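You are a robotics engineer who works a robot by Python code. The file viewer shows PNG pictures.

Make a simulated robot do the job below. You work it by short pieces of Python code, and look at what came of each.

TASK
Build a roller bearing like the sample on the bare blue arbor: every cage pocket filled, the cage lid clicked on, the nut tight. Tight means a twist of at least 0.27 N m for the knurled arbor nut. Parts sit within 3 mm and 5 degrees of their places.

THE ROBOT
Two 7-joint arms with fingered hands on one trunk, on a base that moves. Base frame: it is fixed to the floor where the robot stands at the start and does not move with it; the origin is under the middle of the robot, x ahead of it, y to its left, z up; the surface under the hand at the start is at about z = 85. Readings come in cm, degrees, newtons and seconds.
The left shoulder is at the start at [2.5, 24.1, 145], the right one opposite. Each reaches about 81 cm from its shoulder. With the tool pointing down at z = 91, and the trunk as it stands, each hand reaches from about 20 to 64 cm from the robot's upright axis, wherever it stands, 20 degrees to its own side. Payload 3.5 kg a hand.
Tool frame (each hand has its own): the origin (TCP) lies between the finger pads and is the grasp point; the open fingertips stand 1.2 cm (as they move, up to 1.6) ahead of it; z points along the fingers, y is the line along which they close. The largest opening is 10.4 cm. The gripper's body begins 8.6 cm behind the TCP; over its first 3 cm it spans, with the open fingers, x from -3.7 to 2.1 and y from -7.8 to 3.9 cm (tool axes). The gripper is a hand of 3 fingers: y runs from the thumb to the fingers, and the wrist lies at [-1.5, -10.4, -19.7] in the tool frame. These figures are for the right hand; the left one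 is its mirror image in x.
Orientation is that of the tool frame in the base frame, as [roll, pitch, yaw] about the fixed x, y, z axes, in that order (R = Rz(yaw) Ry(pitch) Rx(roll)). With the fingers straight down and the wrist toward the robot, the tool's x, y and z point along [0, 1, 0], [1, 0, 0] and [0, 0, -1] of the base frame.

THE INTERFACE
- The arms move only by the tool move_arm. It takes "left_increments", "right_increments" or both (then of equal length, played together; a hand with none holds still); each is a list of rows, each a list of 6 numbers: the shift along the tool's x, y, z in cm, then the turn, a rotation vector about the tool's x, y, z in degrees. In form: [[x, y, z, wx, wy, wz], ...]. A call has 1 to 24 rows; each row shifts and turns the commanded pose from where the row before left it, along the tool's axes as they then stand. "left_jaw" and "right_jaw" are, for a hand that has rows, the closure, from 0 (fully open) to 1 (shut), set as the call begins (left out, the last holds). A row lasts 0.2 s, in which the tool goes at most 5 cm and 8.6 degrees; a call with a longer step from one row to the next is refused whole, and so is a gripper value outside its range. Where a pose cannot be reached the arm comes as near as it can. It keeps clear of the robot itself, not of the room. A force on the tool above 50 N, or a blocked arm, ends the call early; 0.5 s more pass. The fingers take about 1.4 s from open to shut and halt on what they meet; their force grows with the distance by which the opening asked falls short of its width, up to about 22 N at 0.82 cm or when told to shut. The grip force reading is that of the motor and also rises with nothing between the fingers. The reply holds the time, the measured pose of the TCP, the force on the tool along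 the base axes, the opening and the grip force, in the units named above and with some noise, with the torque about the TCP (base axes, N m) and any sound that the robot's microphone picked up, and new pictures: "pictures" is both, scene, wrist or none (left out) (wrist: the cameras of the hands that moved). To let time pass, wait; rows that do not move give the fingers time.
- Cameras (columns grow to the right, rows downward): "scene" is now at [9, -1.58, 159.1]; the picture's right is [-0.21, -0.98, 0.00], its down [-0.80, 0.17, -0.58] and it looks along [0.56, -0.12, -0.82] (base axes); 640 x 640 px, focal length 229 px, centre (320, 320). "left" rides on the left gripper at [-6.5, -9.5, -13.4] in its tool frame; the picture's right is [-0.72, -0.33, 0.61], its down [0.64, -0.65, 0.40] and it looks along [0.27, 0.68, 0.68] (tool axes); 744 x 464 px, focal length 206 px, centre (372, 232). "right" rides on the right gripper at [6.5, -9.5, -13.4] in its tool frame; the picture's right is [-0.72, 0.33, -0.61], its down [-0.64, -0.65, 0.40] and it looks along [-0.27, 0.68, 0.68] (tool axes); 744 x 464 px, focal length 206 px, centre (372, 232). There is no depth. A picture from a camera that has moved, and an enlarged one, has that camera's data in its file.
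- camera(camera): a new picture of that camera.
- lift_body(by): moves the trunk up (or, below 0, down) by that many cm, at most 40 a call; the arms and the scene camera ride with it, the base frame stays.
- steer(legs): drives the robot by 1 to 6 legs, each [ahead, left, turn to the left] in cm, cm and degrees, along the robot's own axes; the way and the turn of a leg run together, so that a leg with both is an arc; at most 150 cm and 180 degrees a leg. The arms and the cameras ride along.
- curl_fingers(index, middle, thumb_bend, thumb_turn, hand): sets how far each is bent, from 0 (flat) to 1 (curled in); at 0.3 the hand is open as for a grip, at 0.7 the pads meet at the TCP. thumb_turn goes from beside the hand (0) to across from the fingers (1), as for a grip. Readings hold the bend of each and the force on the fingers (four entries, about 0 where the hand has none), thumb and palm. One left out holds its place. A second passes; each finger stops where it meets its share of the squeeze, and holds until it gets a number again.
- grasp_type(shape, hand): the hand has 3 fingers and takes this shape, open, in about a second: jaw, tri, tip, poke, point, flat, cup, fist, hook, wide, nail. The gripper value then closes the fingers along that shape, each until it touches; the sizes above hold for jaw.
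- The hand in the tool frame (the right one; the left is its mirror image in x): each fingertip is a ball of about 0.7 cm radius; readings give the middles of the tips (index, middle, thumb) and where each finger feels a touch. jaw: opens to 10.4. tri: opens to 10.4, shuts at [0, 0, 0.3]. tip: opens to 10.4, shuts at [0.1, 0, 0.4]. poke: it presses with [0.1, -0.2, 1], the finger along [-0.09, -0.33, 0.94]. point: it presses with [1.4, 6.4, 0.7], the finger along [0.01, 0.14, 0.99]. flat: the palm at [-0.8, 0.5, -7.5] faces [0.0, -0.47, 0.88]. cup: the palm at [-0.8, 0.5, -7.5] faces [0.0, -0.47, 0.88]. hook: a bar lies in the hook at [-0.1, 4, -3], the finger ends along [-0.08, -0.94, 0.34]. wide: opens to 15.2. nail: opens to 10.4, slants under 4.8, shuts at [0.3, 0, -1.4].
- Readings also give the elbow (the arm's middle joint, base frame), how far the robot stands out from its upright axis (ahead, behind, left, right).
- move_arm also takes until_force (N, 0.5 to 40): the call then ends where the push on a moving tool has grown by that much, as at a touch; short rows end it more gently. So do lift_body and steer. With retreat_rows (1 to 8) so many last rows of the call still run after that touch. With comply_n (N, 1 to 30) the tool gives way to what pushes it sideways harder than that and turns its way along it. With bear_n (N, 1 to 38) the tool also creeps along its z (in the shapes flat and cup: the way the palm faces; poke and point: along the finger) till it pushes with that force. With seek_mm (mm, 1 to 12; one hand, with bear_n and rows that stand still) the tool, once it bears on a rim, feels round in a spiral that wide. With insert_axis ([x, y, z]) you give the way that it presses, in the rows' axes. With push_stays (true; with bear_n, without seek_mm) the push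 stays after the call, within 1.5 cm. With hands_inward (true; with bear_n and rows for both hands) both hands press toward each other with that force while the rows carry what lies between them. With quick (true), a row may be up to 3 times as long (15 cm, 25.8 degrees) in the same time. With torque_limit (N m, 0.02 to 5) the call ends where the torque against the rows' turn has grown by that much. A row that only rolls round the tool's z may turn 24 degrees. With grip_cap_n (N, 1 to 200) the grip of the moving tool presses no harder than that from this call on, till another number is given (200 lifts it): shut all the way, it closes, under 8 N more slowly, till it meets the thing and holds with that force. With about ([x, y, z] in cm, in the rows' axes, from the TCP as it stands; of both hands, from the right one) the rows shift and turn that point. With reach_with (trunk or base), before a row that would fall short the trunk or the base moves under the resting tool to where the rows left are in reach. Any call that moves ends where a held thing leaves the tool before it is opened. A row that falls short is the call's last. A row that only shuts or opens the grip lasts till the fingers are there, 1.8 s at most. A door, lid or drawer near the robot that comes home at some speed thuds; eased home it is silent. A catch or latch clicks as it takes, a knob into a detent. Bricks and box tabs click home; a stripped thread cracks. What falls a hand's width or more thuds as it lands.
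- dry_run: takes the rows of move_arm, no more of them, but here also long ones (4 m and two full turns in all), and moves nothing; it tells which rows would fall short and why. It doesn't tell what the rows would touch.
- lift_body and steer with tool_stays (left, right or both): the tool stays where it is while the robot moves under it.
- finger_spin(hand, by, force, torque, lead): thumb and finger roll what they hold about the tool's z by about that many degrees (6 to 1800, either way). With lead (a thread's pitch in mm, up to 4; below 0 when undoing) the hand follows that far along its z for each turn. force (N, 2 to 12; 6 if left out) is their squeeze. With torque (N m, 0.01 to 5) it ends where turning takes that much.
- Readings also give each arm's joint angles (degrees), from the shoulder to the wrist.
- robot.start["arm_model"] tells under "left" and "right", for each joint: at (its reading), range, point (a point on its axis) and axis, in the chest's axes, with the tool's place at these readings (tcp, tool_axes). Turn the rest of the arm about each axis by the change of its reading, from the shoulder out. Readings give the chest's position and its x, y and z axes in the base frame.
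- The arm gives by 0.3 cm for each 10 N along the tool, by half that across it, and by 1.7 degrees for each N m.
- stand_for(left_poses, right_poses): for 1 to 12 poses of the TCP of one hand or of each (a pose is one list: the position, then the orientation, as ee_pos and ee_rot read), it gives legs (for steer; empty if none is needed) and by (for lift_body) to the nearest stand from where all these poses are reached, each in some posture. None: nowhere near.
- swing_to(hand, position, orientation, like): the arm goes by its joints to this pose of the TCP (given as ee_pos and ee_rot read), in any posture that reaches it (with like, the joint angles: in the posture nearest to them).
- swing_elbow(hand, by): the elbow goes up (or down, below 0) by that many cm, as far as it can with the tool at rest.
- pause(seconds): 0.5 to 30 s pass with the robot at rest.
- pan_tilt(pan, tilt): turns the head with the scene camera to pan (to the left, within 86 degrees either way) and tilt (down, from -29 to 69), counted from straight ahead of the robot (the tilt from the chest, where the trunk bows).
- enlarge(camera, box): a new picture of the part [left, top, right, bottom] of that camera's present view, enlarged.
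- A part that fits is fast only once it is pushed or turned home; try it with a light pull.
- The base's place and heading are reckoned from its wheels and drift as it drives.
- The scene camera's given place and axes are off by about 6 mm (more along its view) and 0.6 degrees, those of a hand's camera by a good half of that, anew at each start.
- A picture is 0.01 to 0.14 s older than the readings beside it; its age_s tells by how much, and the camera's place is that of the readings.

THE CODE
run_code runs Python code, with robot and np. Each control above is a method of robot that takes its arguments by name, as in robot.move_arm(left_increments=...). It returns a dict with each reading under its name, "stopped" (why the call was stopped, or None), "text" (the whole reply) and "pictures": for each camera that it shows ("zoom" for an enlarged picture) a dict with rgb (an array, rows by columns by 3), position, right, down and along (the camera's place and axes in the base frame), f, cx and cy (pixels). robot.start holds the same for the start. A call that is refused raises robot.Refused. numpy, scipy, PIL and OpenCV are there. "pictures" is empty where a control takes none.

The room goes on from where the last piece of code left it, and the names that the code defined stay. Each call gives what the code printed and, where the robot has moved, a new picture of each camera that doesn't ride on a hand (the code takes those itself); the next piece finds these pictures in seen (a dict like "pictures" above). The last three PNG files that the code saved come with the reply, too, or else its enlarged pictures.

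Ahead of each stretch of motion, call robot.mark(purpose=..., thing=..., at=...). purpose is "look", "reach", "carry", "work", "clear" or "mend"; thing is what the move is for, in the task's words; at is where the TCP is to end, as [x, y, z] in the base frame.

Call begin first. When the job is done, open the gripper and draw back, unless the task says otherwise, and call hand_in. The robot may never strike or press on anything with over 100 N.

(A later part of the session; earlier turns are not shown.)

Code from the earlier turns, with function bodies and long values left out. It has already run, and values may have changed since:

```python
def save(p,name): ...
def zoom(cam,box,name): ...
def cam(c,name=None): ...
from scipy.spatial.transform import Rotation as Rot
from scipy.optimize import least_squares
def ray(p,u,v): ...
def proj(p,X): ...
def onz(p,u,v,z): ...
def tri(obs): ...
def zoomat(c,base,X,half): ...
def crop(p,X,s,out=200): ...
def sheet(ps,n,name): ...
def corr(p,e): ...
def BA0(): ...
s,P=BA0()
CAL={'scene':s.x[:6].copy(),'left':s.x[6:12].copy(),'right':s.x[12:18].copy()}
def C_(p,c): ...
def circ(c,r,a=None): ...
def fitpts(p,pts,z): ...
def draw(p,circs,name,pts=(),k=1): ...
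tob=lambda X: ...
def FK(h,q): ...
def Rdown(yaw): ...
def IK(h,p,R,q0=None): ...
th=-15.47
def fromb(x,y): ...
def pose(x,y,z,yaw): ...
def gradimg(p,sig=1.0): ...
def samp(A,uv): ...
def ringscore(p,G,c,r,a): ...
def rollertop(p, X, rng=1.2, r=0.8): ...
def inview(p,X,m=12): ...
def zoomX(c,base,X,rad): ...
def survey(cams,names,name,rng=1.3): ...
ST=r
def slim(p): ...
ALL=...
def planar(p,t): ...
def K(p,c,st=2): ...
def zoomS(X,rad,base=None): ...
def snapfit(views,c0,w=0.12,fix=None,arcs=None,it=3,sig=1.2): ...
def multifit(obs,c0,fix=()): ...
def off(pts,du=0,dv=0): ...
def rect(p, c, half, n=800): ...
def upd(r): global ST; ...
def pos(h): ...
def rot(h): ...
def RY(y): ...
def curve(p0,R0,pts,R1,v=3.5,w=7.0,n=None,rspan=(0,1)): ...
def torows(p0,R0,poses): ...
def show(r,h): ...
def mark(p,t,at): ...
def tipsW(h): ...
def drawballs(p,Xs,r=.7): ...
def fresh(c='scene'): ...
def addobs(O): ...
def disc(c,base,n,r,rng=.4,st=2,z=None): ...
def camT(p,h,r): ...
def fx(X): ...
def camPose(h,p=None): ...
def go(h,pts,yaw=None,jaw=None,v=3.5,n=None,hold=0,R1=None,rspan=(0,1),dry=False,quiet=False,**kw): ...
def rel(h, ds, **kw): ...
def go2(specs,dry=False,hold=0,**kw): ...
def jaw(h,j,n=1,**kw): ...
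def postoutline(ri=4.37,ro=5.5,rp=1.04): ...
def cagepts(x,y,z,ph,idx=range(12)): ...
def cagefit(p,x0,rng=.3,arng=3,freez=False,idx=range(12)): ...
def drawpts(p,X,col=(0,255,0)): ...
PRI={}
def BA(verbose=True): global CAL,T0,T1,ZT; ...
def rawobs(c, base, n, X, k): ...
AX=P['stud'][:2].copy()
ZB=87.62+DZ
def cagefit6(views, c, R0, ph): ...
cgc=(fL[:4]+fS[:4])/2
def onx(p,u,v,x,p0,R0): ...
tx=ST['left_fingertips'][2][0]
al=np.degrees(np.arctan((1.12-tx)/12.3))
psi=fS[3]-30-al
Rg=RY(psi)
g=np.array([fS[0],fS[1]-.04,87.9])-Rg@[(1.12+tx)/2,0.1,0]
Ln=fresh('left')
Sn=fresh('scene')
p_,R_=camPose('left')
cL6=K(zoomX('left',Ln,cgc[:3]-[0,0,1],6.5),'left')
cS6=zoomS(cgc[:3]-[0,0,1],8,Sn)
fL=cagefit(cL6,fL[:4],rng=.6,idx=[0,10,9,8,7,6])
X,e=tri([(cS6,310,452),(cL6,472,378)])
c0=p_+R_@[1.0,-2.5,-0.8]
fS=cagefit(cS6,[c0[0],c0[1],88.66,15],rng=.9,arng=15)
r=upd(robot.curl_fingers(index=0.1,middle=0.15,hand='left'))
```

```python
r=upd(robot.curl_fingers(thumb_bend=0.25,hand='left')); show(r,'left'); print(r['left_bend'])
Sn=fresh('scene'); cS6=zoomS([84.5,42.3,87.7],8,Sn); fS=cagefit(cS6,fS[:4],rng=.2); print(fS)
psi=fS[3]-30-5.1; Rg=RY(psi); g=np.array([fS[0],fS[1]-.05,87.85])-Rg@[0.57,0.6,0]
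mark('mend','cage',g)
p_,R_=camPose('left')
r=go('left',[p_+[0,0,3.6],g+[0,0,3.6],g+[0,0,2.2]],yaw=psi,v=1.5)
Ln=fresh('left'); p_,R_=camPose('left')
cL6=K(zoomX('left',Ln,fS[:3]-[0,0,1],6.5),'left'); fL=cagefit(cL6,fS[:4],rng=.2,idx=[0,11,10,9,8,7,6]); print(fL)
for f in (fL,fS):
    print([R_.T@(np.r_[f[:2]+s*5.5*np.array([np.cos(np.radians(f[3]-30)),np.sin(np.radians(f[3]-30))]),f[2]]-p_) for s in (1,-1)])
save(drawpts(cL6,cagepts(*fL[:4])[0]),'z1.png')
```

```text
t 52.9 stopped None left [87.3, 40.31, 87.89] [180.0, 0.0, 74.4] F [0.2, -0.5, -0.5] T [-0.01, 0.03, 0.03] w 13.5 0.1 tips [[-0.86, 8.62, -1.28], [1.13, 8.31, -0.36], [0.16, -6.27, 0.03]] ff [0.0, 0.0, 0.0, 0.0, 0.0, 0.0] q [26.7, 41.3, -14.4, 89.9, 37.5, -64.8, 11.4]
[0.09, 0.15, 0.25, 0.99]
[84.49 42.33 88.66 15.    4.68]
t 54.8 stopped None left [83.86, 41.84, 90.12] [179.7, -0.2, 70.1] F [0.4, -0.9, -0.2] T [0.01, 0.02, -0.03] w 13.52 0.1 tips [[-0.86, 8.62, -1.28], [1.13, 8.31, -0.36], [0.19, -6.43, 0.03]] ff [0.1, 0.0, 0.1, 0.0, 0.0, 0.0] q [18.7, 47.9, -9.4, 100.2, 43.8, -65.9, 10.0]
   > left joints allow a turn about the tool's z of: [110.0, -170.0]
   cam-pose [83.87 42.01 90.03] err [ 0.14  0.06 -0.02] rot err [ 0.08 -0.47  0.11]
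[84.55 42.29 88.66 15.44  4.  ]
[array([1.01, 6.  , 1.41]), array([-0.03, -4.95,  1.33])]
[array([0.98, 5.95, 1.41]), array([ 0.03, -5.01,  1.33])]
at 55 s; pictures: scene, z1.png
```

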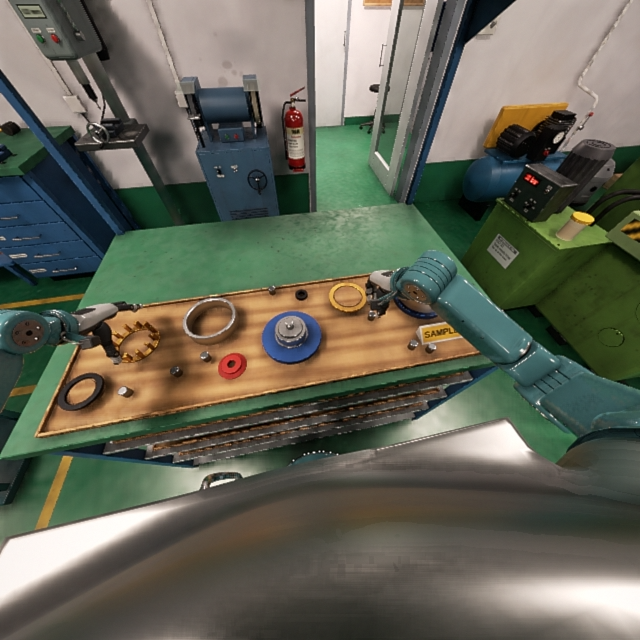

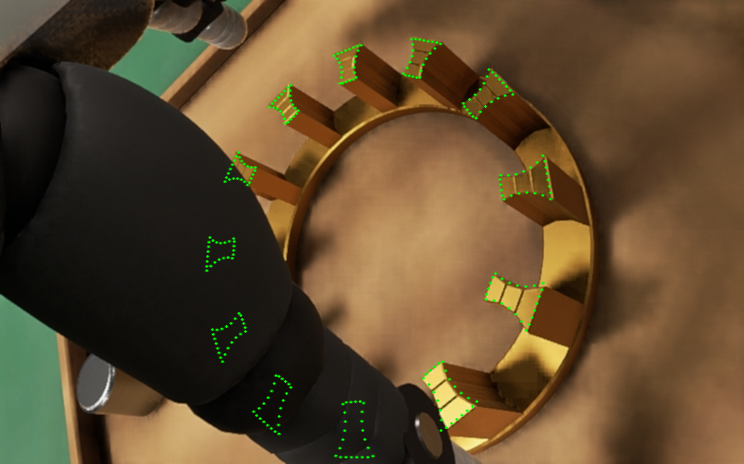

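```python
r=go('left',[p_+R_@[-0.1,-0.15,0]+[0,0,-2.15]],v=1.0)
r=upd(robot.curl_fingers(middle=0.38,thumb_bend=0.45,hand='left')); show(r,'left'); print(r['left_bend'])
Ln=fresh('left'); Sn=fresh('scene'); p_,R_=camPose('left')
cL6=K(zoomX('left',Ln,fS[:3]-[0,0,1],6.5),'left'); cS6=zoomS(fS[:3]-[0,0,1],8,Sn)
fS=cagefit(cS6,fS[:4],rng=.8,idx=[1,2,6,7,8,9,10]); fL=cagefit(cL6,fS[:4],rng=.2,idx=[0,10,9,8,7,6]); print(fL,fS,R_.T@(fS[:3]-p_),R_.T@(fL[:3]-p_))
save(drawpts(cL6,cagepts(*fL[:4])[0]),'z1.png'); save(drawpts(cS6,cagepts(*fS[:4])[0]),'z2.png')
```

```text
t 55.9 stopped None left [83.67, 41.93, 87.92] [179.6, -0.2, 69.4] F [-1.0, -0.3, 0.0] T [0.0, 0.0, -0.03] w 13.52 0.0 tips [[-0.86, 8.62, -1.28], [1.13, 8.31, -0.36], [0.19, -6.43, 0.03]] ff [0.0, 0.1, 0.0, 0.0, 0.0, 0.1] q [17.4, 46.8, -10.2, 98.0, 43.2, -62.8, 8.5]
   > left joints allow a turn about the tool's z of: [100.0, -170.0]
   cam-pose [83.7  42.05 87.82] err [ 0.    0.09 -0.05] rot err [ 0.03  0.13 -0.59]
t 57.2 stopped None left [83.8, 41.98, 87.98] [179.3, -0.1, 69.4] F [1.9, -0.7, 0.5] T [-0.07, -0.2, -0.02] w 13.36 6.3 tips [[-0.86, 8.62, -1.28], [1.17, 5.94, 0.66], [0.26, -6.23, -0.07]] ff [0.0, 7.0, 0.1, 0.0, 5.3, 0.1] q [17.2, 46.7, -10.0, 98.2, 43.0, -62.4, 8.5]
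   > left_touch: [-, [1.24, 5.43, 0.56], [0.25, -5.42, -1.0]]
[0.09, 0.3, 0.04, 1.0]
[84.05 42.59 88.66 15.8   3.31] [83.92 42.67 88.66 15.82  3.71] [ 0.63 -0.12 -0.76] [ 0.6   0.03 -0.76]
at 57 s; pictures: scene, z1.png, z2.png
```

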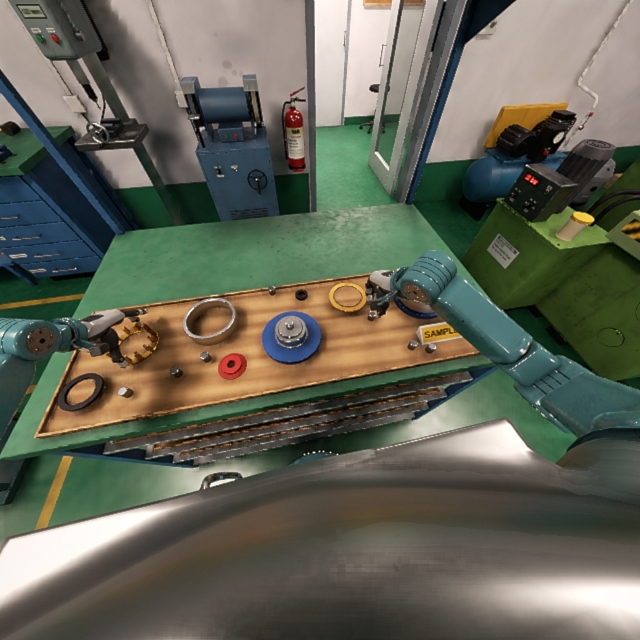

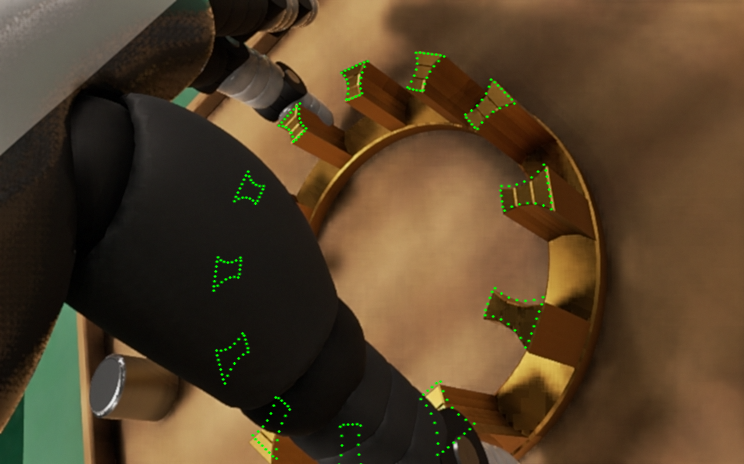

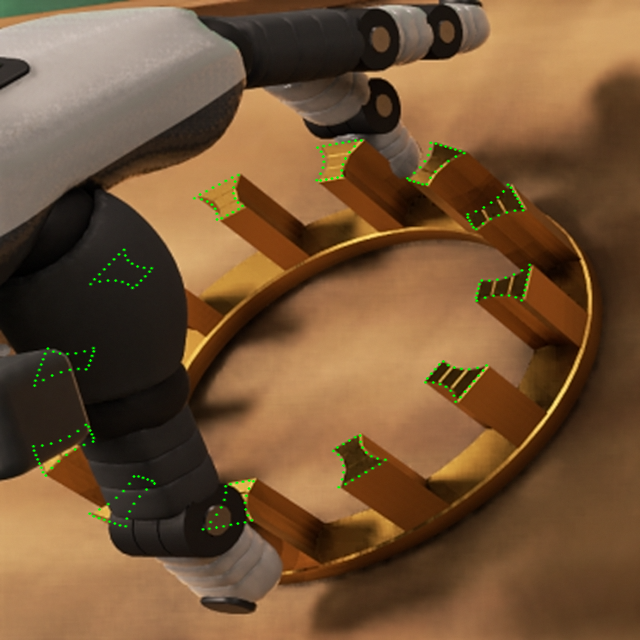

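```python
offC=(R_.T@(fS[:3]-p_)+R_.T@(fL[:3]-p_))/2; phC=15.8-np.degrees(np.arctan2(R_[1,1],R_[0,1]))
Rg=RY(-47); tg=np.r_[AX,0]-Rg@[offC[0],offC[1],0]
mark('carry','cage',[tg[0],tg[1],89.6])
r=go('left',[p_+[0,0,1.5]],v=0.6,hold=3)
p_,R_=camPose('left'); c=p_+R_@offC
Ln=fresh('left'); Sn=fresh('scene')
cL6=K(zoomX('left',Ln,c-[0,0,1],6.5),'left'); cS6=zoomS(c-[0,0,1],8,Sn)
cc,rv,sc,X=cagefit6([cL6,cS6],c,None,15.8); print(cc-c,rv,sc)
save(drawpts(cL6,X),'z1.png'); save(drawpts(cS6,X),'z2.png')
```

```text
t 58.7 stopped None left [83.72, 41.83, 89.38] [179.6, -0.1, 69.4] F [0.5, 0.4, -4.7] T [-0.09, 0.0, 0.0] w 13.51 6.5 tips [[-0.86, 8.62, -1.28], [1.2, 5.78, 0.6], [0.17, -6.28, -0.15]] ff [0.0, 6.6, 0.0, 0.0, 6.4, 0.0] q [18.2, 47.7, -9.6, 99.7, 44.0, -64.9, 9.3]
   > left_touch: [-, [1.17, 5.36, 0.69], [0.24, -5.62, -1.03]]
   > left joints allow a turn about the tool's z of: [110.0, -170.0]
   cam-pose [83.63 42.09 89.31] err [-0.19  0.05 -0.08] rot err [0.07 0.54 0.04]
[-0.12 -0.01  0.02] [ 1.64  1.54 -0.05] 2.6569526518591573
at 59 s; pictures: scene, z1.png, z2.png
```

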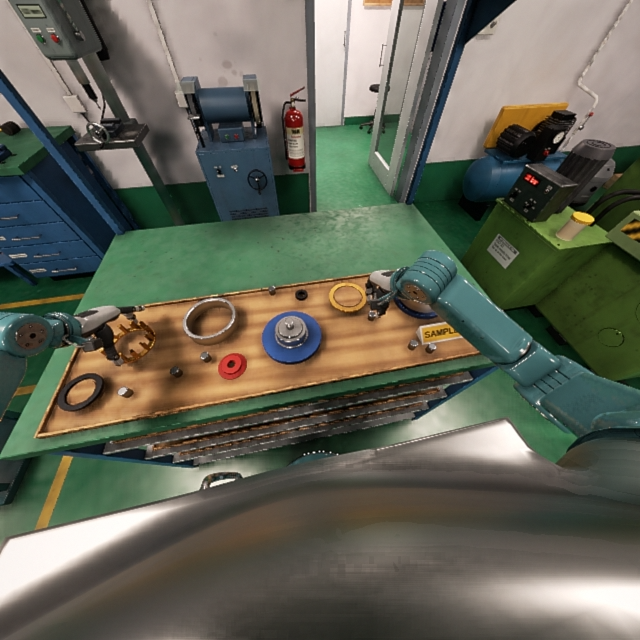

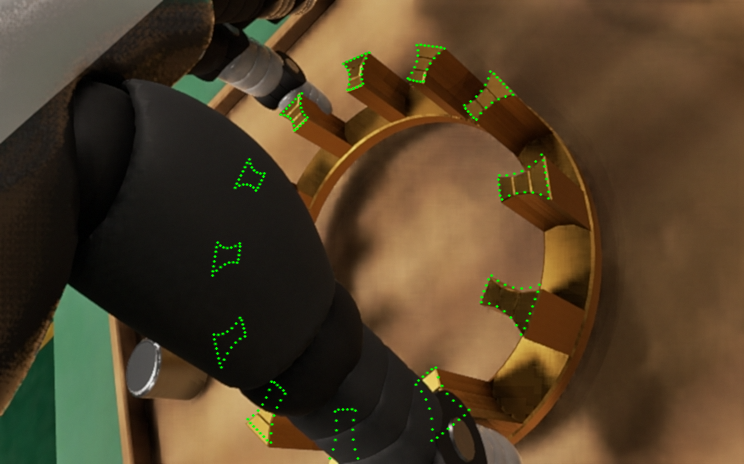

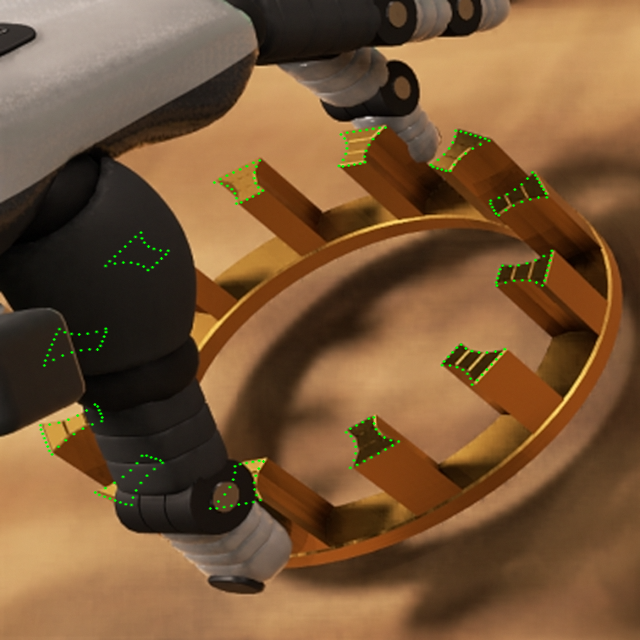

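```python
offC=R_.T@(cc-p_); RC_=R_.T@Rot.from_rotvec(np.radians(rv)).as_matrix()   # cage tilt in tool
psi=-45.4-(phC-30); Rt=RY(psi)
# level the cage: tilt the hand by the opposite of the cage's tilt
nz=Rt@RC_[:,2]; ax=np.cross(nz,[0,0,1]); Rt=Rot.from_rotvec(ax).as_matrix()@Rt; print(psi,np.degrees(ax))
tg=np.r_[AX,94.5]-Rt@offC
r=go('left',[p_+[0,0,7],[77,26,99],[tg[0],tg[1],100.5],tg],R1=Rt,n=23,hold=1)
p_,R_=camPose('left'); c=p_+R_@offC
Ln=fresh('left'); Sn=fresh('scene')
cL6=K(zoomX('left',Ln,c-[0,0,2],7),'left'); cS6=zoomS(c-[0,0,2],9,Sn)
cc,rv,sc,X=cagefit6([cL6,cS6],c,None,14.6); print(cc,cc-c,rv,sc)
save(drawpts(cL6,X),'z1.png'); save(drawpts(cS6,X),'z2.png')
```

```text
-51.76424118664905 [-2.38 -0.73  0.  ]
t 63.6 stopped None left [67.42, 4.37, 93.57] [177.8, 0.8, 38.3] F [-1.1, -0.6, -4.5] T [-0.02, 0.0, 0.04] w 13.51 6.4 tips [[-0.86, 8.62, -1.28], [1.2, 5.78, 0.6], [0.17, -6.28, -0.15]] ff [0.0, 6.3, 0.0, 0.0, 6.2, 0.1] q [40.3, 13.0, -50.7, 110.9, 23.1, -83.6, 24.6]
   > left_touch: [-, [1.18, 5.26, 0.65], [0.24, -5.53, -0.86]]
   > left joints allow a turn about the tool's z of: [190.0, -60.0]
   cam-pose [67.42  4.45 93.52] err [ 0.03 -0.13 -0.2 ] rot err [ 0.14 -0.1   0.37]
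[67.69  5.03 94.32] [-0.07  0.08  0.02] [0.47 0.29 0.21] 2.591266011682564
at 64 s; pictures: scene, z1.png, z2.png
```

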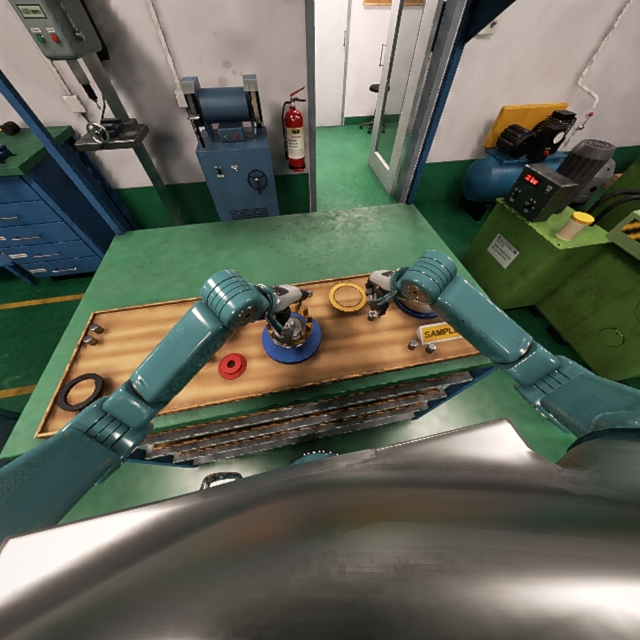

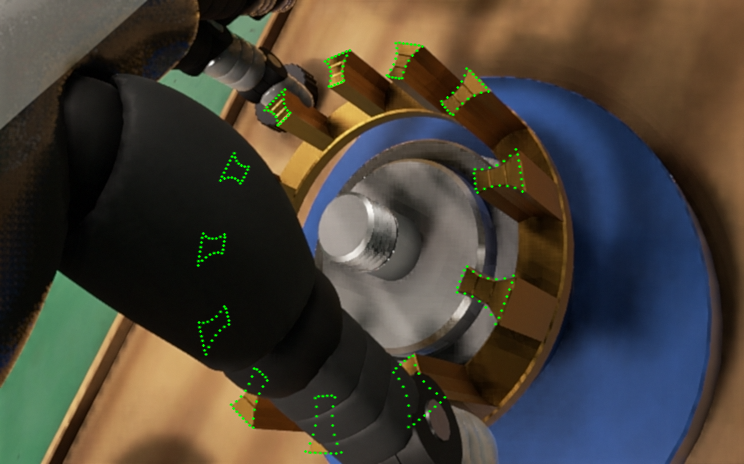

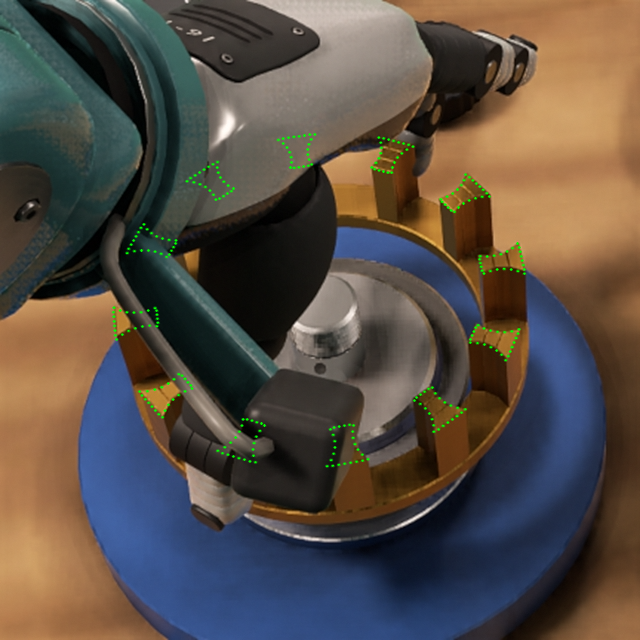

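```python
o,t1=disc('left',Ln,'stud',.87); save(t1,'z3.png'); oL_stud=[o]
r=rel('left',[[.03,.04,-.4]]+[[0,0,-.5]]*5+[[0,0,-.25]]*5,until_force=5)
p_,R_=camPose('left'); c=p_+R_@offC
Ln=fresh('left'); Sn=fresh('scene')
cL6=K(zoomX('left',Ln,c-[0,0,2],7),'left'); cS6=zoomS(c-[0,0,2],9,Sn)
cc,rv,sc,X=cagefit6([cL6,cS6],c,None,14.6); print(cc,cc-c,rv,sc)
save(drawpts(cL6,X),'z1.png'); save(drawpts(cS6,X),'z2.png')
```

```text
left stud [-0.09  0.04  0.  ] 2.87
t 66.1 stopped None left [67.49, 4.33, 89.81] [177.7, 0.7, 38.5] F [-1.0, 0.3, 0.4] T [0.05, 0.03, 0.0] w 13.56 6.1 tips [[-0.86, 8.62, -1.28], [1.2, 5.78, 0.6], [0.22, -6.39, -0.08]] ff [0.1, 6.0, 0.0, 0.1, 6.7, 0.0] q [36.9, 13.8, -52.2, 107.3, 20.5, -77.1, 23.7]
   > left_touch: [-, [1.21, 5.21, 0.72], [0.25, -5.69, -0.99]]
   > left joints allow a turn about the tool's z of: [150.0, -70.0]
   cam-pose [67.42  4.54 89.76]
[67.82  5.03 90.37] [ 0.07 -0.01 -0.17] [ 0.25 -0.14  0.38] 2.653685485489096
at 66 s; pictures: scene, z3.png, z1.png, z2.png
```

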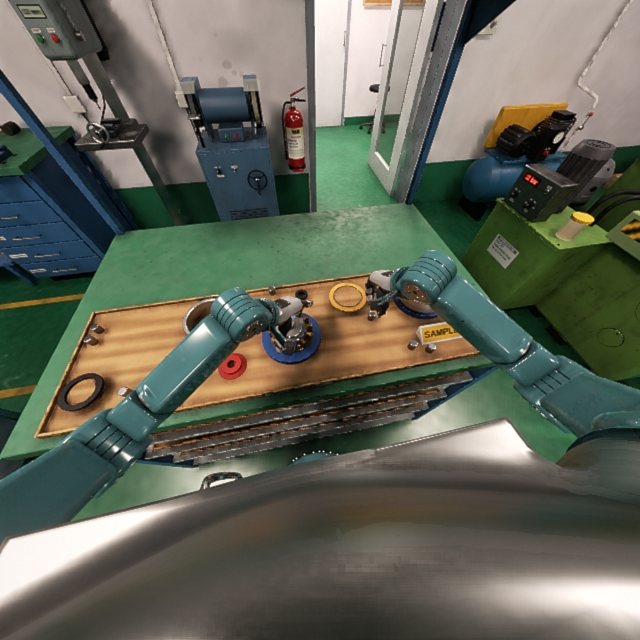

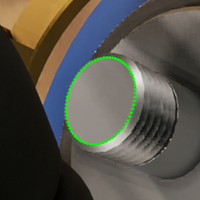

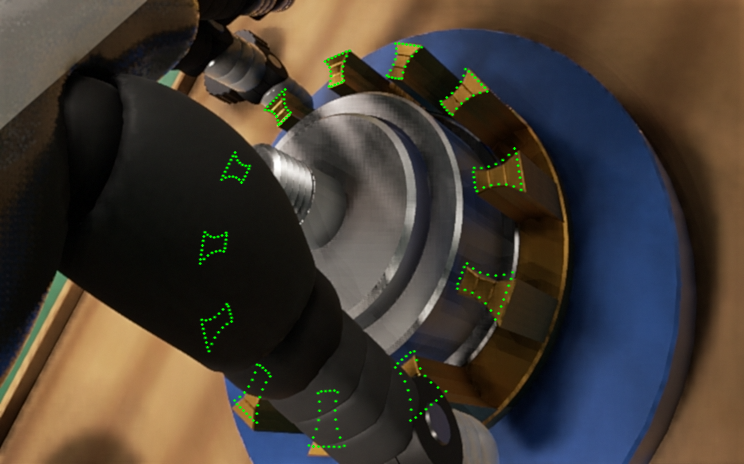

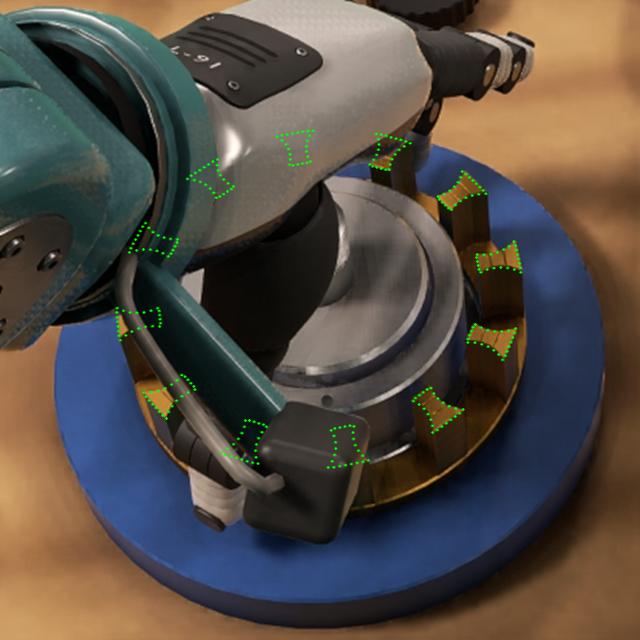

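```python
mark('clear','cage',[67.4,4.5,96])
r=upd(robot.grasp_type(shape='wide',hand='left')); show(r,'left')
p_,R_=camPose('left')
mark('reach','roller',[*P['r4'][:2],88])
# rise first, then close the fingers on the way
r=go('left',[p_+[0,0,6]],v=2.5,quiet=True)
p_,R_=camPose('left')
r=go('left',[p_+[0,4,2.5],[P['r4'][0],P['r4'][1]-2,98],[*P['r4'][:2],91.8]],yaw=-15,jaw=0.73,v=3)
Sn=fresh('scene'); cS6=zoomS([*AX,89.5],7.5,Sn)
fC=cagefit(cS6,[*AX,90.38,15],rng=.2); print(fC); save(drawpts(cS6,cagepts(*fC[:4])[0]),'z2.png'); save(cS6,'z1.png')
```

```text
t 67.0 stopped None left [67.44, 4.55, 89.61] [177.8, 0.7, 38.5] F [0.0, -0.7, 0.2] T [-0.02, -0.01, 0.0] w 11.63 0.0 tips [[-0.86, 8.62, -1.28], [1.19, 6.36, 0.35], [0.08, -7.05, -0.41]] ff [0.0, 0.0, 0.1, 0.1, 0.0, 0.0] q [36.8, 13.8, -52.3, 107.1, 20.4, -76.9, 23.7]
   cam-pose [67.59  4.55 95.66] err [0.19 0.01 0.07] rot err [-0.05 -0.09 -0.14]
t 71.3 stopped None left [71.62, 26.64, 91.61] [-179.8, 0.2, 74.7] F [-0.4, 0.4, 0.4] T [-0.04, 0.02, 0.01] w 4.1 0.1 tips [[-0.63, 2.77, 0.42], [1.1, 2.67, 0.44], [-0.05, -2.9, 0.28]] ff [0.1, 0.0, 0.0, 0.0, 0.0, 0.1] q [19.2, 36.4, -28.8, 129.4, 16.8, -90.0, 42.6]
   > left joints allow a turn about the tool's z of: [230.0, -60.0]
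   cam-pose [71.42 26.62 91.6 ] err [-0.24 -0.01 -0.2 ] rot err [-0.09  0.05 -0.2 ]
[67.85  5.02 90.38 14.71  6.07]
at 71 s; pictures: scene, z2.png, z1.png
```

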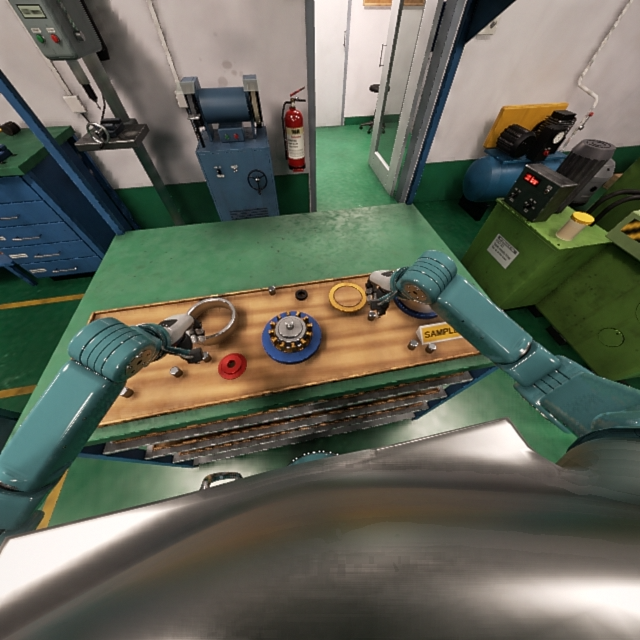

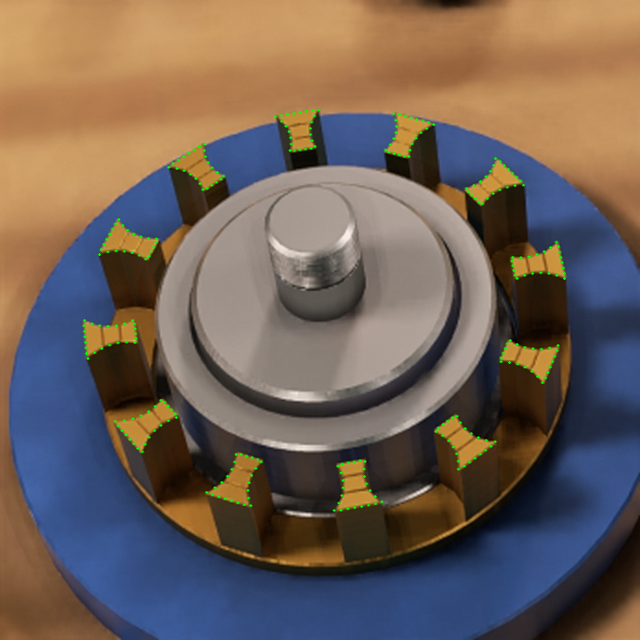

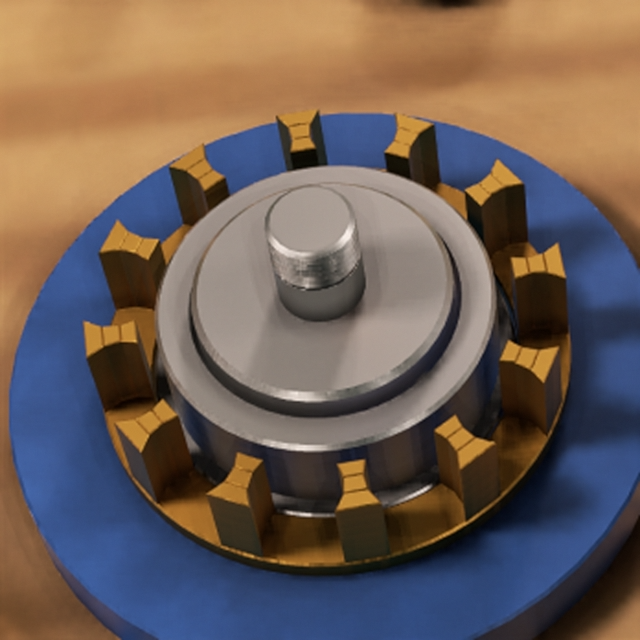

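```python
Ln=fresh('left');Rn=fresh('right')
cLa=K(zoomX('left',Ln,[*AX,89.5],7),'left'); cRa=K(zoomX('right',Rn,[*AX,89.5],7),'right')
Oz=survey(['left'],['r2','r3','r4','r5'],'z3.png',0.5)
sheet([drawpts(p,cagepts(*fC[:4])[0]) for p in (cLa,cRa)],1,'z1.png')
print(cagefit([cS6,cL6],fC[:4],rng=.1,freez=True), cagefit([cS6,cRa,cLa],fC[:4],rng=.1,freez=True))
print('inner top',snapfit([cS6],[*AX,90.55,3.79],w=.1,fix=(0,1)),'post',snapfit([cS6],[*AX,91.25,2.83],w=.07,fix=(2,)),'base',snapfit([cS6],[*AX,ZB,7.78],w=.1,fix=(2,)))
print('cage rim',snapfit([cS6],[*fC[:2],ZB+.55,5.57],w=.08,fix=(2,3),arcs=(-75,75)))
```

```text
0 left r2 [-0.16  0.26  0.  ] 3.84
1 left r3 [-0.17  0.08  0.  ] 3.76
2 left r4 [-0.13  0.02  0.  ] 2.72
3 left r5 [ 0.08 -0.15  0.  ] 5.79
[67.84  5.02 90.39 14.65  4.27] [67.77  5.03 90.5  14.68  3.73]
inner top [67.73  5.08 90.54  3.81  0.01 80.  ] post [67.67  5.09 91.25  2.82  0.01 83.  ] base [67.7   5.09 87.43  7.79  0.   61.  ]
cage rim [67.8   5.03 87.98  5.57  0.   60.  ]
at 71 s; pictures: z3.png, z1.png
```

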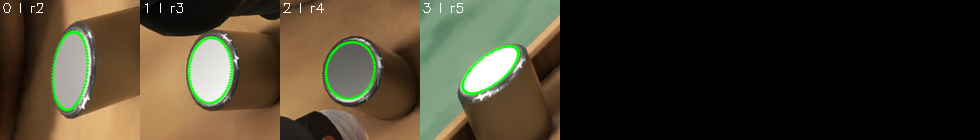

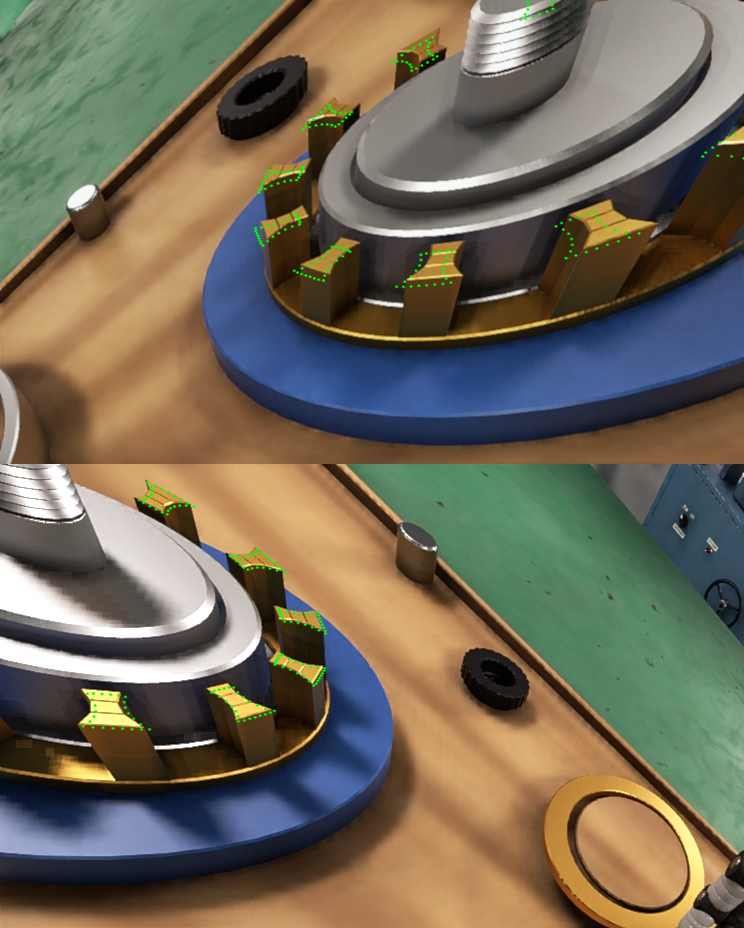

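```python
addobs(oL_stud)
P['cage2']=np.array([67.78,5.04,90.48])
fl=cagefit(cLa,[67.78,5.04,90.48,14.7],rng=.3,idx=[0,1,2,3,4,11,10]); fr=cagefit(cRa,[67.78,5.04,90.48,14.7],rng=.3,idx=[8,9,10,11,0,1]); fs=cagefit(cS6,[67.78,5.04,90.48,14.7],rng=.1); print(fl,fr,fs)
addobs(Oz+[rawobs('left',Ln,'cage2',fl[:3],cLa),rawobs('right',Rn,'cage2',fr[:3],cRa),rawobs('scene',Sn,'cage2',fs[:3],cS6)])
V=BA(); print(P['cage2']); print({k:v for k,v in V.items() if np.abs(v).max()>0.05})
```

```text
[67.76  4.8  90.48 14.86  5.76] [67.77  5.05 90.48 14.71  5.69] [67.78  5.03 90.48 14.69  6.  ]
cost 70.0 157 ZT 88.13 stud [67.7   5.07 93.83] {'scene': array([-0.05,  0.28, -0.55, -0.08, -0.12, -0.5 ]), 'left': array([-0.22, -0.26,  0.83,  0.13,  0.17, -0.31]), 'right': array([-0.01,  0.03, -0.07,  0.16, -0.01,  0.27])} {'cage1': array([ 0.03, -0.06,  0.01]), 'inner0': array([-0.  ,  0.  , -0.27])}
sd [0.07 0.1  0.09 0.07 0.05 0.05 0.06 0.06 0.1  0.05 0.05 0.04 0.07 0.06 0.09 0.06 0.06 0.04 0.11]
[67.77  5.03 90.54]
{'left0': array([-0.05, -0.  , -0.01,  0.  , -0.1 , -0.03]), 'left1': array([ 0.02, -0.04,  0.  ,  0.01,  0.02, -0.06]), 'left11': array([ 0.  , -0.02,  0.07,  0.04,  0.02,  0.06]), 'left2': array([ 0.05,  0.03, -0.04, -0.04,  0.08,  0.02]), 'right9': array([ 0.02,  0.02, -0.03,  0.01, -0.01,  0.05])}
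at 71 s; pictures: none, as the robot has not moved
```

```python
def corr(p,e):
    Rm=np.stack([p['right'],p['down'],p['along']],1)
    U,_,Vt=np.linalg.svd(Rm); Rm=U@Vt
    R2=Rm@Rot.from_rotvec(np.radians(e[3:6])).as_matrix()
    q=dict(p); q['position']=p['position']+Rm@e[:3]; q['right'],q['down'],q['along']=R2.T
    if len(e)>6: q['f']=p['f']*(1+e[6]/100)
    return q
CAL={k:np.r_[v[:6],0] for k,v in CAL.items()}
def BA(fsd=0.001,verbose=True):
    global CAL,T0,T1,ZT
    names=sorted(set(o[2] for o in ALL)); views=sorted(set(o[6] for o in ALL)); nv=len(views)
    def unpack(x):
        return {'scene':x[:7],'left':x[7:14],'right':x[14:21]},x[21],{0:x[22:25],1:x[25:28],2:np.zeros(3)},dict(zip(views,x[28:28+6*nv].reshape(-1,6))),dict(zip(names,x[28+6*nv:].reshape(-1,3)))
    pre={}
    for v in views:
        g=[o for o in ALL if o[6]==v]; pre[v]=(g[0][0],dict(g[0][1],f=1,cx=0,cy=0),g[0][5],[o[2] for o in g],np.array([[(o[3]-o[1]['cx'])/o[1]['f'],(o[4]-o[1]['cy'])/o[1]['f']] for o in g]))
    def res(x):
        E,zt,T,V,PP=unpack(x); r=[]
        for v in views:
            c,p,st,ns,uv=pre[v]; q=planar(corr(p,E[c]+np.r_[V[v],0]),T[st])
            X=np.array([PP[n] for n in ns]); dep=((X-q['position'])@q['along'])[:,None]
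            r+=list(((proj(q,X)-uv)/np.sqrt((0.0006 if st==0 else 0.0004)**2+(0.02/dep)**2)).ravel())
            r+=list(V[v]/np.array([.03,.03,.03,.04,.04,.04]))
        r+=list(E['scene']/np.array([.4,.4,.9,.4,.4,.4,fsd]))
        for c in ['left','right']: r+=list(E[c]/np.array([.3,.3,.6,.3,.3,.3,fsd]))
        r+=list(T[0]/2)+list(T[1]/0.1)
        r+=[(PP[n][2]-zt)/0.005 for n in names if n[0]=='r']
        for n,(X,sd) in PRI.items(): r+=list((PP[n]-X)/sd)
        return np.array(r)
    s=least_squares(res,np.r_[CAL['scene'],CAL['left'],CAL['right'],ZT,T0,T1,np.zeros(6*nv),np.ravel([P[n] for n in names])])
    sd=np.sqrt(np.diag(np.linalg.inv(s.jac.T@s.jac)))
    E,zt,T,V,PP=unpack(s.x); CAL={k:v.copy() for k,v in E.items()}; T0,T1=T[0],T[1]; ZT=zt; P.update(PP)
    print('cost',round(s.cost,1),len(s.fun)-len(s.x),'ZT',round(zt,2),'stud',P['stud'],P['cage2'],E,{n:P[n]-PRI[n][0] for n in PRI})
    if verbose: print('sd',sd[:22])
    return V
V=BA(0.001); V=BA(1.0); print({k:v for k,v in V.items() if np.abs(v).max()>0.04})
```

```text
cost 63.9 157 ZT 88.09 stud [67.73  5.06 93.8 ] [67.79  5.03 90.5 ] {'scene': array([-0.06,  0.28, -0.52, -0.08, -0.11, -0.49, -0.  ]), 'left': array([-0.22, -0.25,  0.88,  0.14,  0.18, -0.31, -0.  ]), 'right': array([-0.02,  0.04, -0.03,  0.16, -0.  ,  0.28,  0.  ])} {'cage1': array([ 0.03, -0.07,  0.  ]), 'inner0': array([ 0.  ,  0.01, -0.28])}
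sd [0.07 0.1  0.1  0.07 0.05 0.05 0.   0.07 0.07 0.11 0.06 0.06 0.05 0.   0.08 0.06 0.1  0.06 0.06 0.05 0.   0.12]
cost 62.1 157 ZT 88.08 stud [67.73  5.06 93.79] [67.81  5.04 90.5 ] {'scene': array([-0.02,  0.26, -0.42, -0.09, -0.15, -0.51, -0.12]), 'left': array([-0.22, -0.26,  0.93,  0.1 ,  0.18, -0.32, -0.22]), 'right': array([-0.01,  0.05, -0.08,  0.19, -0.02,  0.28,  0.27])} {'cage1': array([ 0.03, -0.07,  0.  ]), 'inner0': array([ 0.01,  0.01, -0.26])}
sd [0.08 0.11 0.16 0.07 0.06 0.05 0.21 0.07 0.07 0.13 0.07 0.06 0.05 0.27 0.08 0.06 0.12 0.06 0.06 0.05 0.24 0.12]
{'left0': array([-0.05, -0.  , -0.01, -0.  , -0.1 , -0.03]), 'left1': array([ 0.01, -0.04,  0.  ,  0.01,  0.01, -0.06]), 'left11': array([ 0.01, -0.02,  0.06,  0.05,  0.03,  0.06]), 'left2': array([ 0.05,  0.03, -0.04, -0.04,  0.08,  0.02]), 'right1': array([-0.05,  0.01,  0.  , -0.04, -0.03, -0.02]), 'right9': array([ 0.02,  0.02, -0.02,  0.01, -0.01,  0.05])}
at 71 s; pictures: none, as the robot has not moved
```

```python
V=BA(0.001,False); AX=P['stud'][:2].copy(); ZB=87.62+ZT-88.29; ZP=90.5
SG={'right':1,'left':-1}
def locate(h,X,rng=.5,r=.8):
    b=robot.camera(camera=h)['pictures'][h]; k=K(zoomX(h,b,X,2.5),h); Y,S=rollertop(k,X,rng,r)
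    ppc=k['f']/((Y-k['position'])@k['along'])
    return Y,S,draw(crop(k,Y,int(2.6*ppc),320),[[*Y,r]],None)
def pick(h,n,yaw=None,zt=87.9,cap=9):
    Y,S,t=locate(h,P[n]); print('seen',n,Y-P[n],round(S,2))
    if S<2 or np.linalg.norm(Y-P[n])>0.4: print('using map'); Y=P[n]
    X=0.7*Y+0.3*P[n]
    p0,R0=camPose(h); R1=RY(yaw if yaw is not None else np.degrees(np.arctan2(R0[1,1],R0[0,1])))
    g=np.array([X[0],X[1],zt])-R1@[-0.26*SG[h],0.08,0]
    mark('reach','roller',g)
    go(h,[g+[0,0,1.2],g],R1=R1,v=1.6,quiet=True)
    r=jaw(h,1.0,n=1,grip_cap_n=cap)
    p0,R0=camPose(h); Y2,S,t2=locate(h,np.r_[Y[:2],ZT]); print('in hand',R0.T@(Y2-p0),round(S,2),'moved',Y2-Y)
    return [t,t2]
ts=pick('right','r6',-15); sheet(ts,2,'z1.png')
Sn=fresh('scene'); save(zoomS(P['r6'],4,Sn),'z2.png')
```

```text
cost 63.9 157 ZT 88.09 stud [67.73  5.06 93.8 ] [67.79  5.03 90.5 ] {'scene': array([-0.06,  0.28, -0.52, -0.08, -0.11, -0.49, -0.  ]), 'left': array([-0.22, -0.25,  0.88,  0.14,  0.18, -0.31, -0.  ]), 'right': array([-0.02,  0.04, -0.03,  0.16, -0.  ,  0.28,  0.  ])} {'cage1': array([ 0.03, -0.07,  0.  ]), 'inner0': array([ 0.  ,  0.01, -0.28])}
seen r6 [0.02 0.04 0.  ] 4.38
   cam-pose [ 63.35 -17.15  87.97] err [-0.12  0.    0.07] rot err [0.06 0.42 0.14]
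t 74.3 stopped None right [63.44, -17.13, 87.94] [-179.7, 0.0, 75.2] F [0.2, 0.2, 0.5] T [0.02, 0.0, -0.01] w 1.33 6.5 tips [[0.57, 1.16, 0.36], [-1.11, 1.5, 0.34], [0.01, -1.46, 0.28]] ff [3.4, 1.1, 0.1, 0.1, 4.5, 0.1] q [21.2, 37.8, -30.0, 117.3, 19.0, -78.8, 39.6]
   > right_touch: [[0.3, 0.78, 0.41], [-0.76, 0.89, 0.42], [-0.12, -0.85, 0.28]]
   > right joints allow a turn about the tool's z of: [80.0, -210.0]
in hand [-0.33 -0.06 -0.13] 1.37 moved [-0.28 -0.03  0.  ]
at 74 s; pictures: scene, z1.png, z2.png
```

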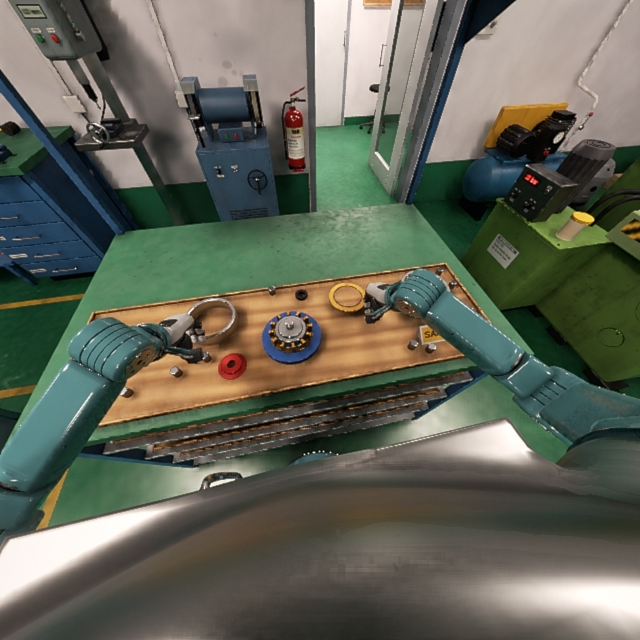

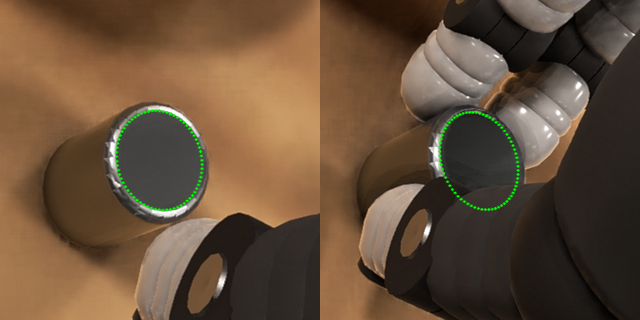

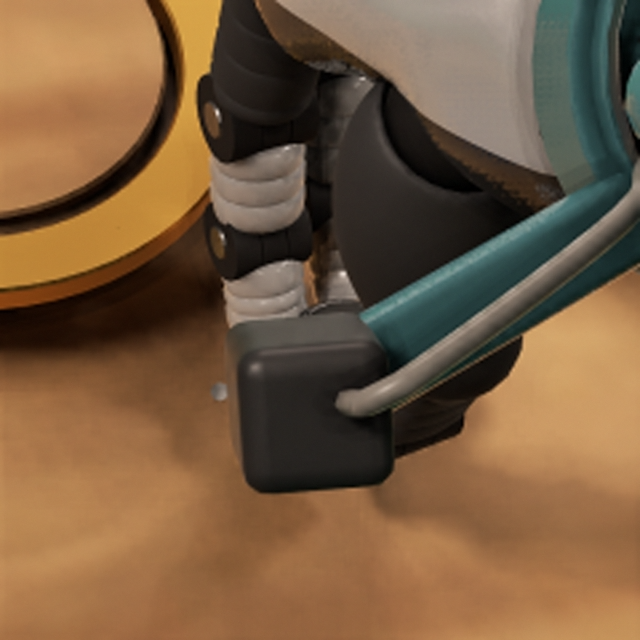

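```python
CG=np.array([67.79,5.03,90.5,14.69])
def pocket(rel,cg=None):
    cg=CG if cg is None else cg
    ks=cg[3]+15+30*np.arange(-7,7); a=ks[np.argmin(np.abs((ks-(rel+th)+180)%360-180))]
    return np.r_[cg[:2]+4.95*np.array([np.cos(np.radians(a)),np.sin(np.radians(a))]),cg[2]]
def touchcentre(h):
    T=np.array(ST[h+'_fingertips'])[:,:2]; F=np.array(ST[h+'_finger forces'])[[0,1,4]]
    tc=ST.get(h+'_touch'); 
    pts=np.array([t[:2] for t in tc if t is not None and not isinstance(t,str)],float)
    s=least_squares(lambda c:np.r_[np.linalg.norm(pts-c,axis=1)-0.95,0.2*(c-[-0.28*SG[h],0.05])],[-.28*SG[h],0]); return s.x
print(ST['right_touch'],touchcentre('right'))
HOLD={}
def carry(h,rel,psi,zh=93.3,via=()):
    p0,R0=camPose(h); off=np.r_[touchcentre(h),0]; HOLD[h]=dict(off=off,L=p0[2]-(ZT-2.4),rel=rel)
    R1=RY(psi+th); pk=pocket(rel); g=np.array([pk[0],pk[1],ZP+HOLD[h]['L']+0.5])-R1@off
    mark('carry','roller',[g[0],g[1],91.8])
    return go(h,[p0+[0,0,6.5],*via,g+[0,0,3],g],R1=R1,v=3.5,hold=1)
def cylpts(p0,R0,off,L):
    a=np.linspace(0,2*np.pi,40); out=[]
    for z,r in ((L-0.17,1.0),(L-2.4,0.82)): out.append(p0+np.stack([off[0]+r*np.cos(a),off[1]+r*np.sin(a),z+0*a],1)@R0.T)
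    return np.concatenate(out)
def hoverlook(h):
    H=HOLD[h]; p0,R0=camPose(h); b=robot.camera(camera=h)['pictures'][h]; pk=pocket(H['rel'])
    k=K(zoomX(h,b,pk+[0,0,.5],4),h)
    a0=np.degrees(np.arctan2(*(pk[:2]-CG[:2])[::-1])); kk=int(np.floor((a0-CG[3])/30))
    f=cagefit(k,CG,rng=.2,arng=1.5,idx=[(kk+i)%12 for i in (-2,-1,0,1,2,3)])
    bot=p0+R0@[H['off'][0],H['off'][1],H['L']]
    print('cage',f,'pocket',pocket(H['rel'],f),'map',pk,'roller bottom',bot)
    im=drawpts(drawpts(k,cagepts(*f[:4])[0]),cylpts(p0,R0,H['off'],H['L']),(255,0,255))
    return k,im,f,bot
r=carry('right',-75,15)
k,im,f,bot=hoverlook('right'); sheet([k,im],1,'z1.png')
```

```text
[[0.3, 0.78, 0.41], [-0.76, 0.89, 0.42], [-0.12, -0.85, 0.28]] [-0.32  0.06]
t 76.5 stopped None right [67.91, 0.45, 93.34] [179.6, -0.2, 89.4] F [0.4, -0.5, -0.4] T [-0.01, 0.03, -0.04] w 1.01 8.9 tips [[0.62, 1.1, 0.35], [-1.11, 1.5, 0.34], [0.08, -1.31, 0.32]] ff [4.9, 3.7, 0.0, 0.0, 7.2, 0.0] q [37.8, 16.5, -47.5, 115.0, 13.8, -92.8, 39.6]
   > right_touch: [[0.37, 0.9, 0.43], [-0.89, 0.98, 0.45], [-0.12, -0.83, 0.31]]
   > right joints allow a turn about the tool's z of: [40.0, -210.0]
   cam-pose [67.77  0.45 93.3 ] err [0.06 0.05 0.03] rot err [ 0.38 -0.41 -0.31]
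cage [67.68  5.   90.5  14.74  3.33] pocket [67.66  0.05 90.5 ] map [67.76  0.08 90.5 ] roller bottom [67.84  0.15 91.03]
at 77 s; pictures: scene, z1.png
```

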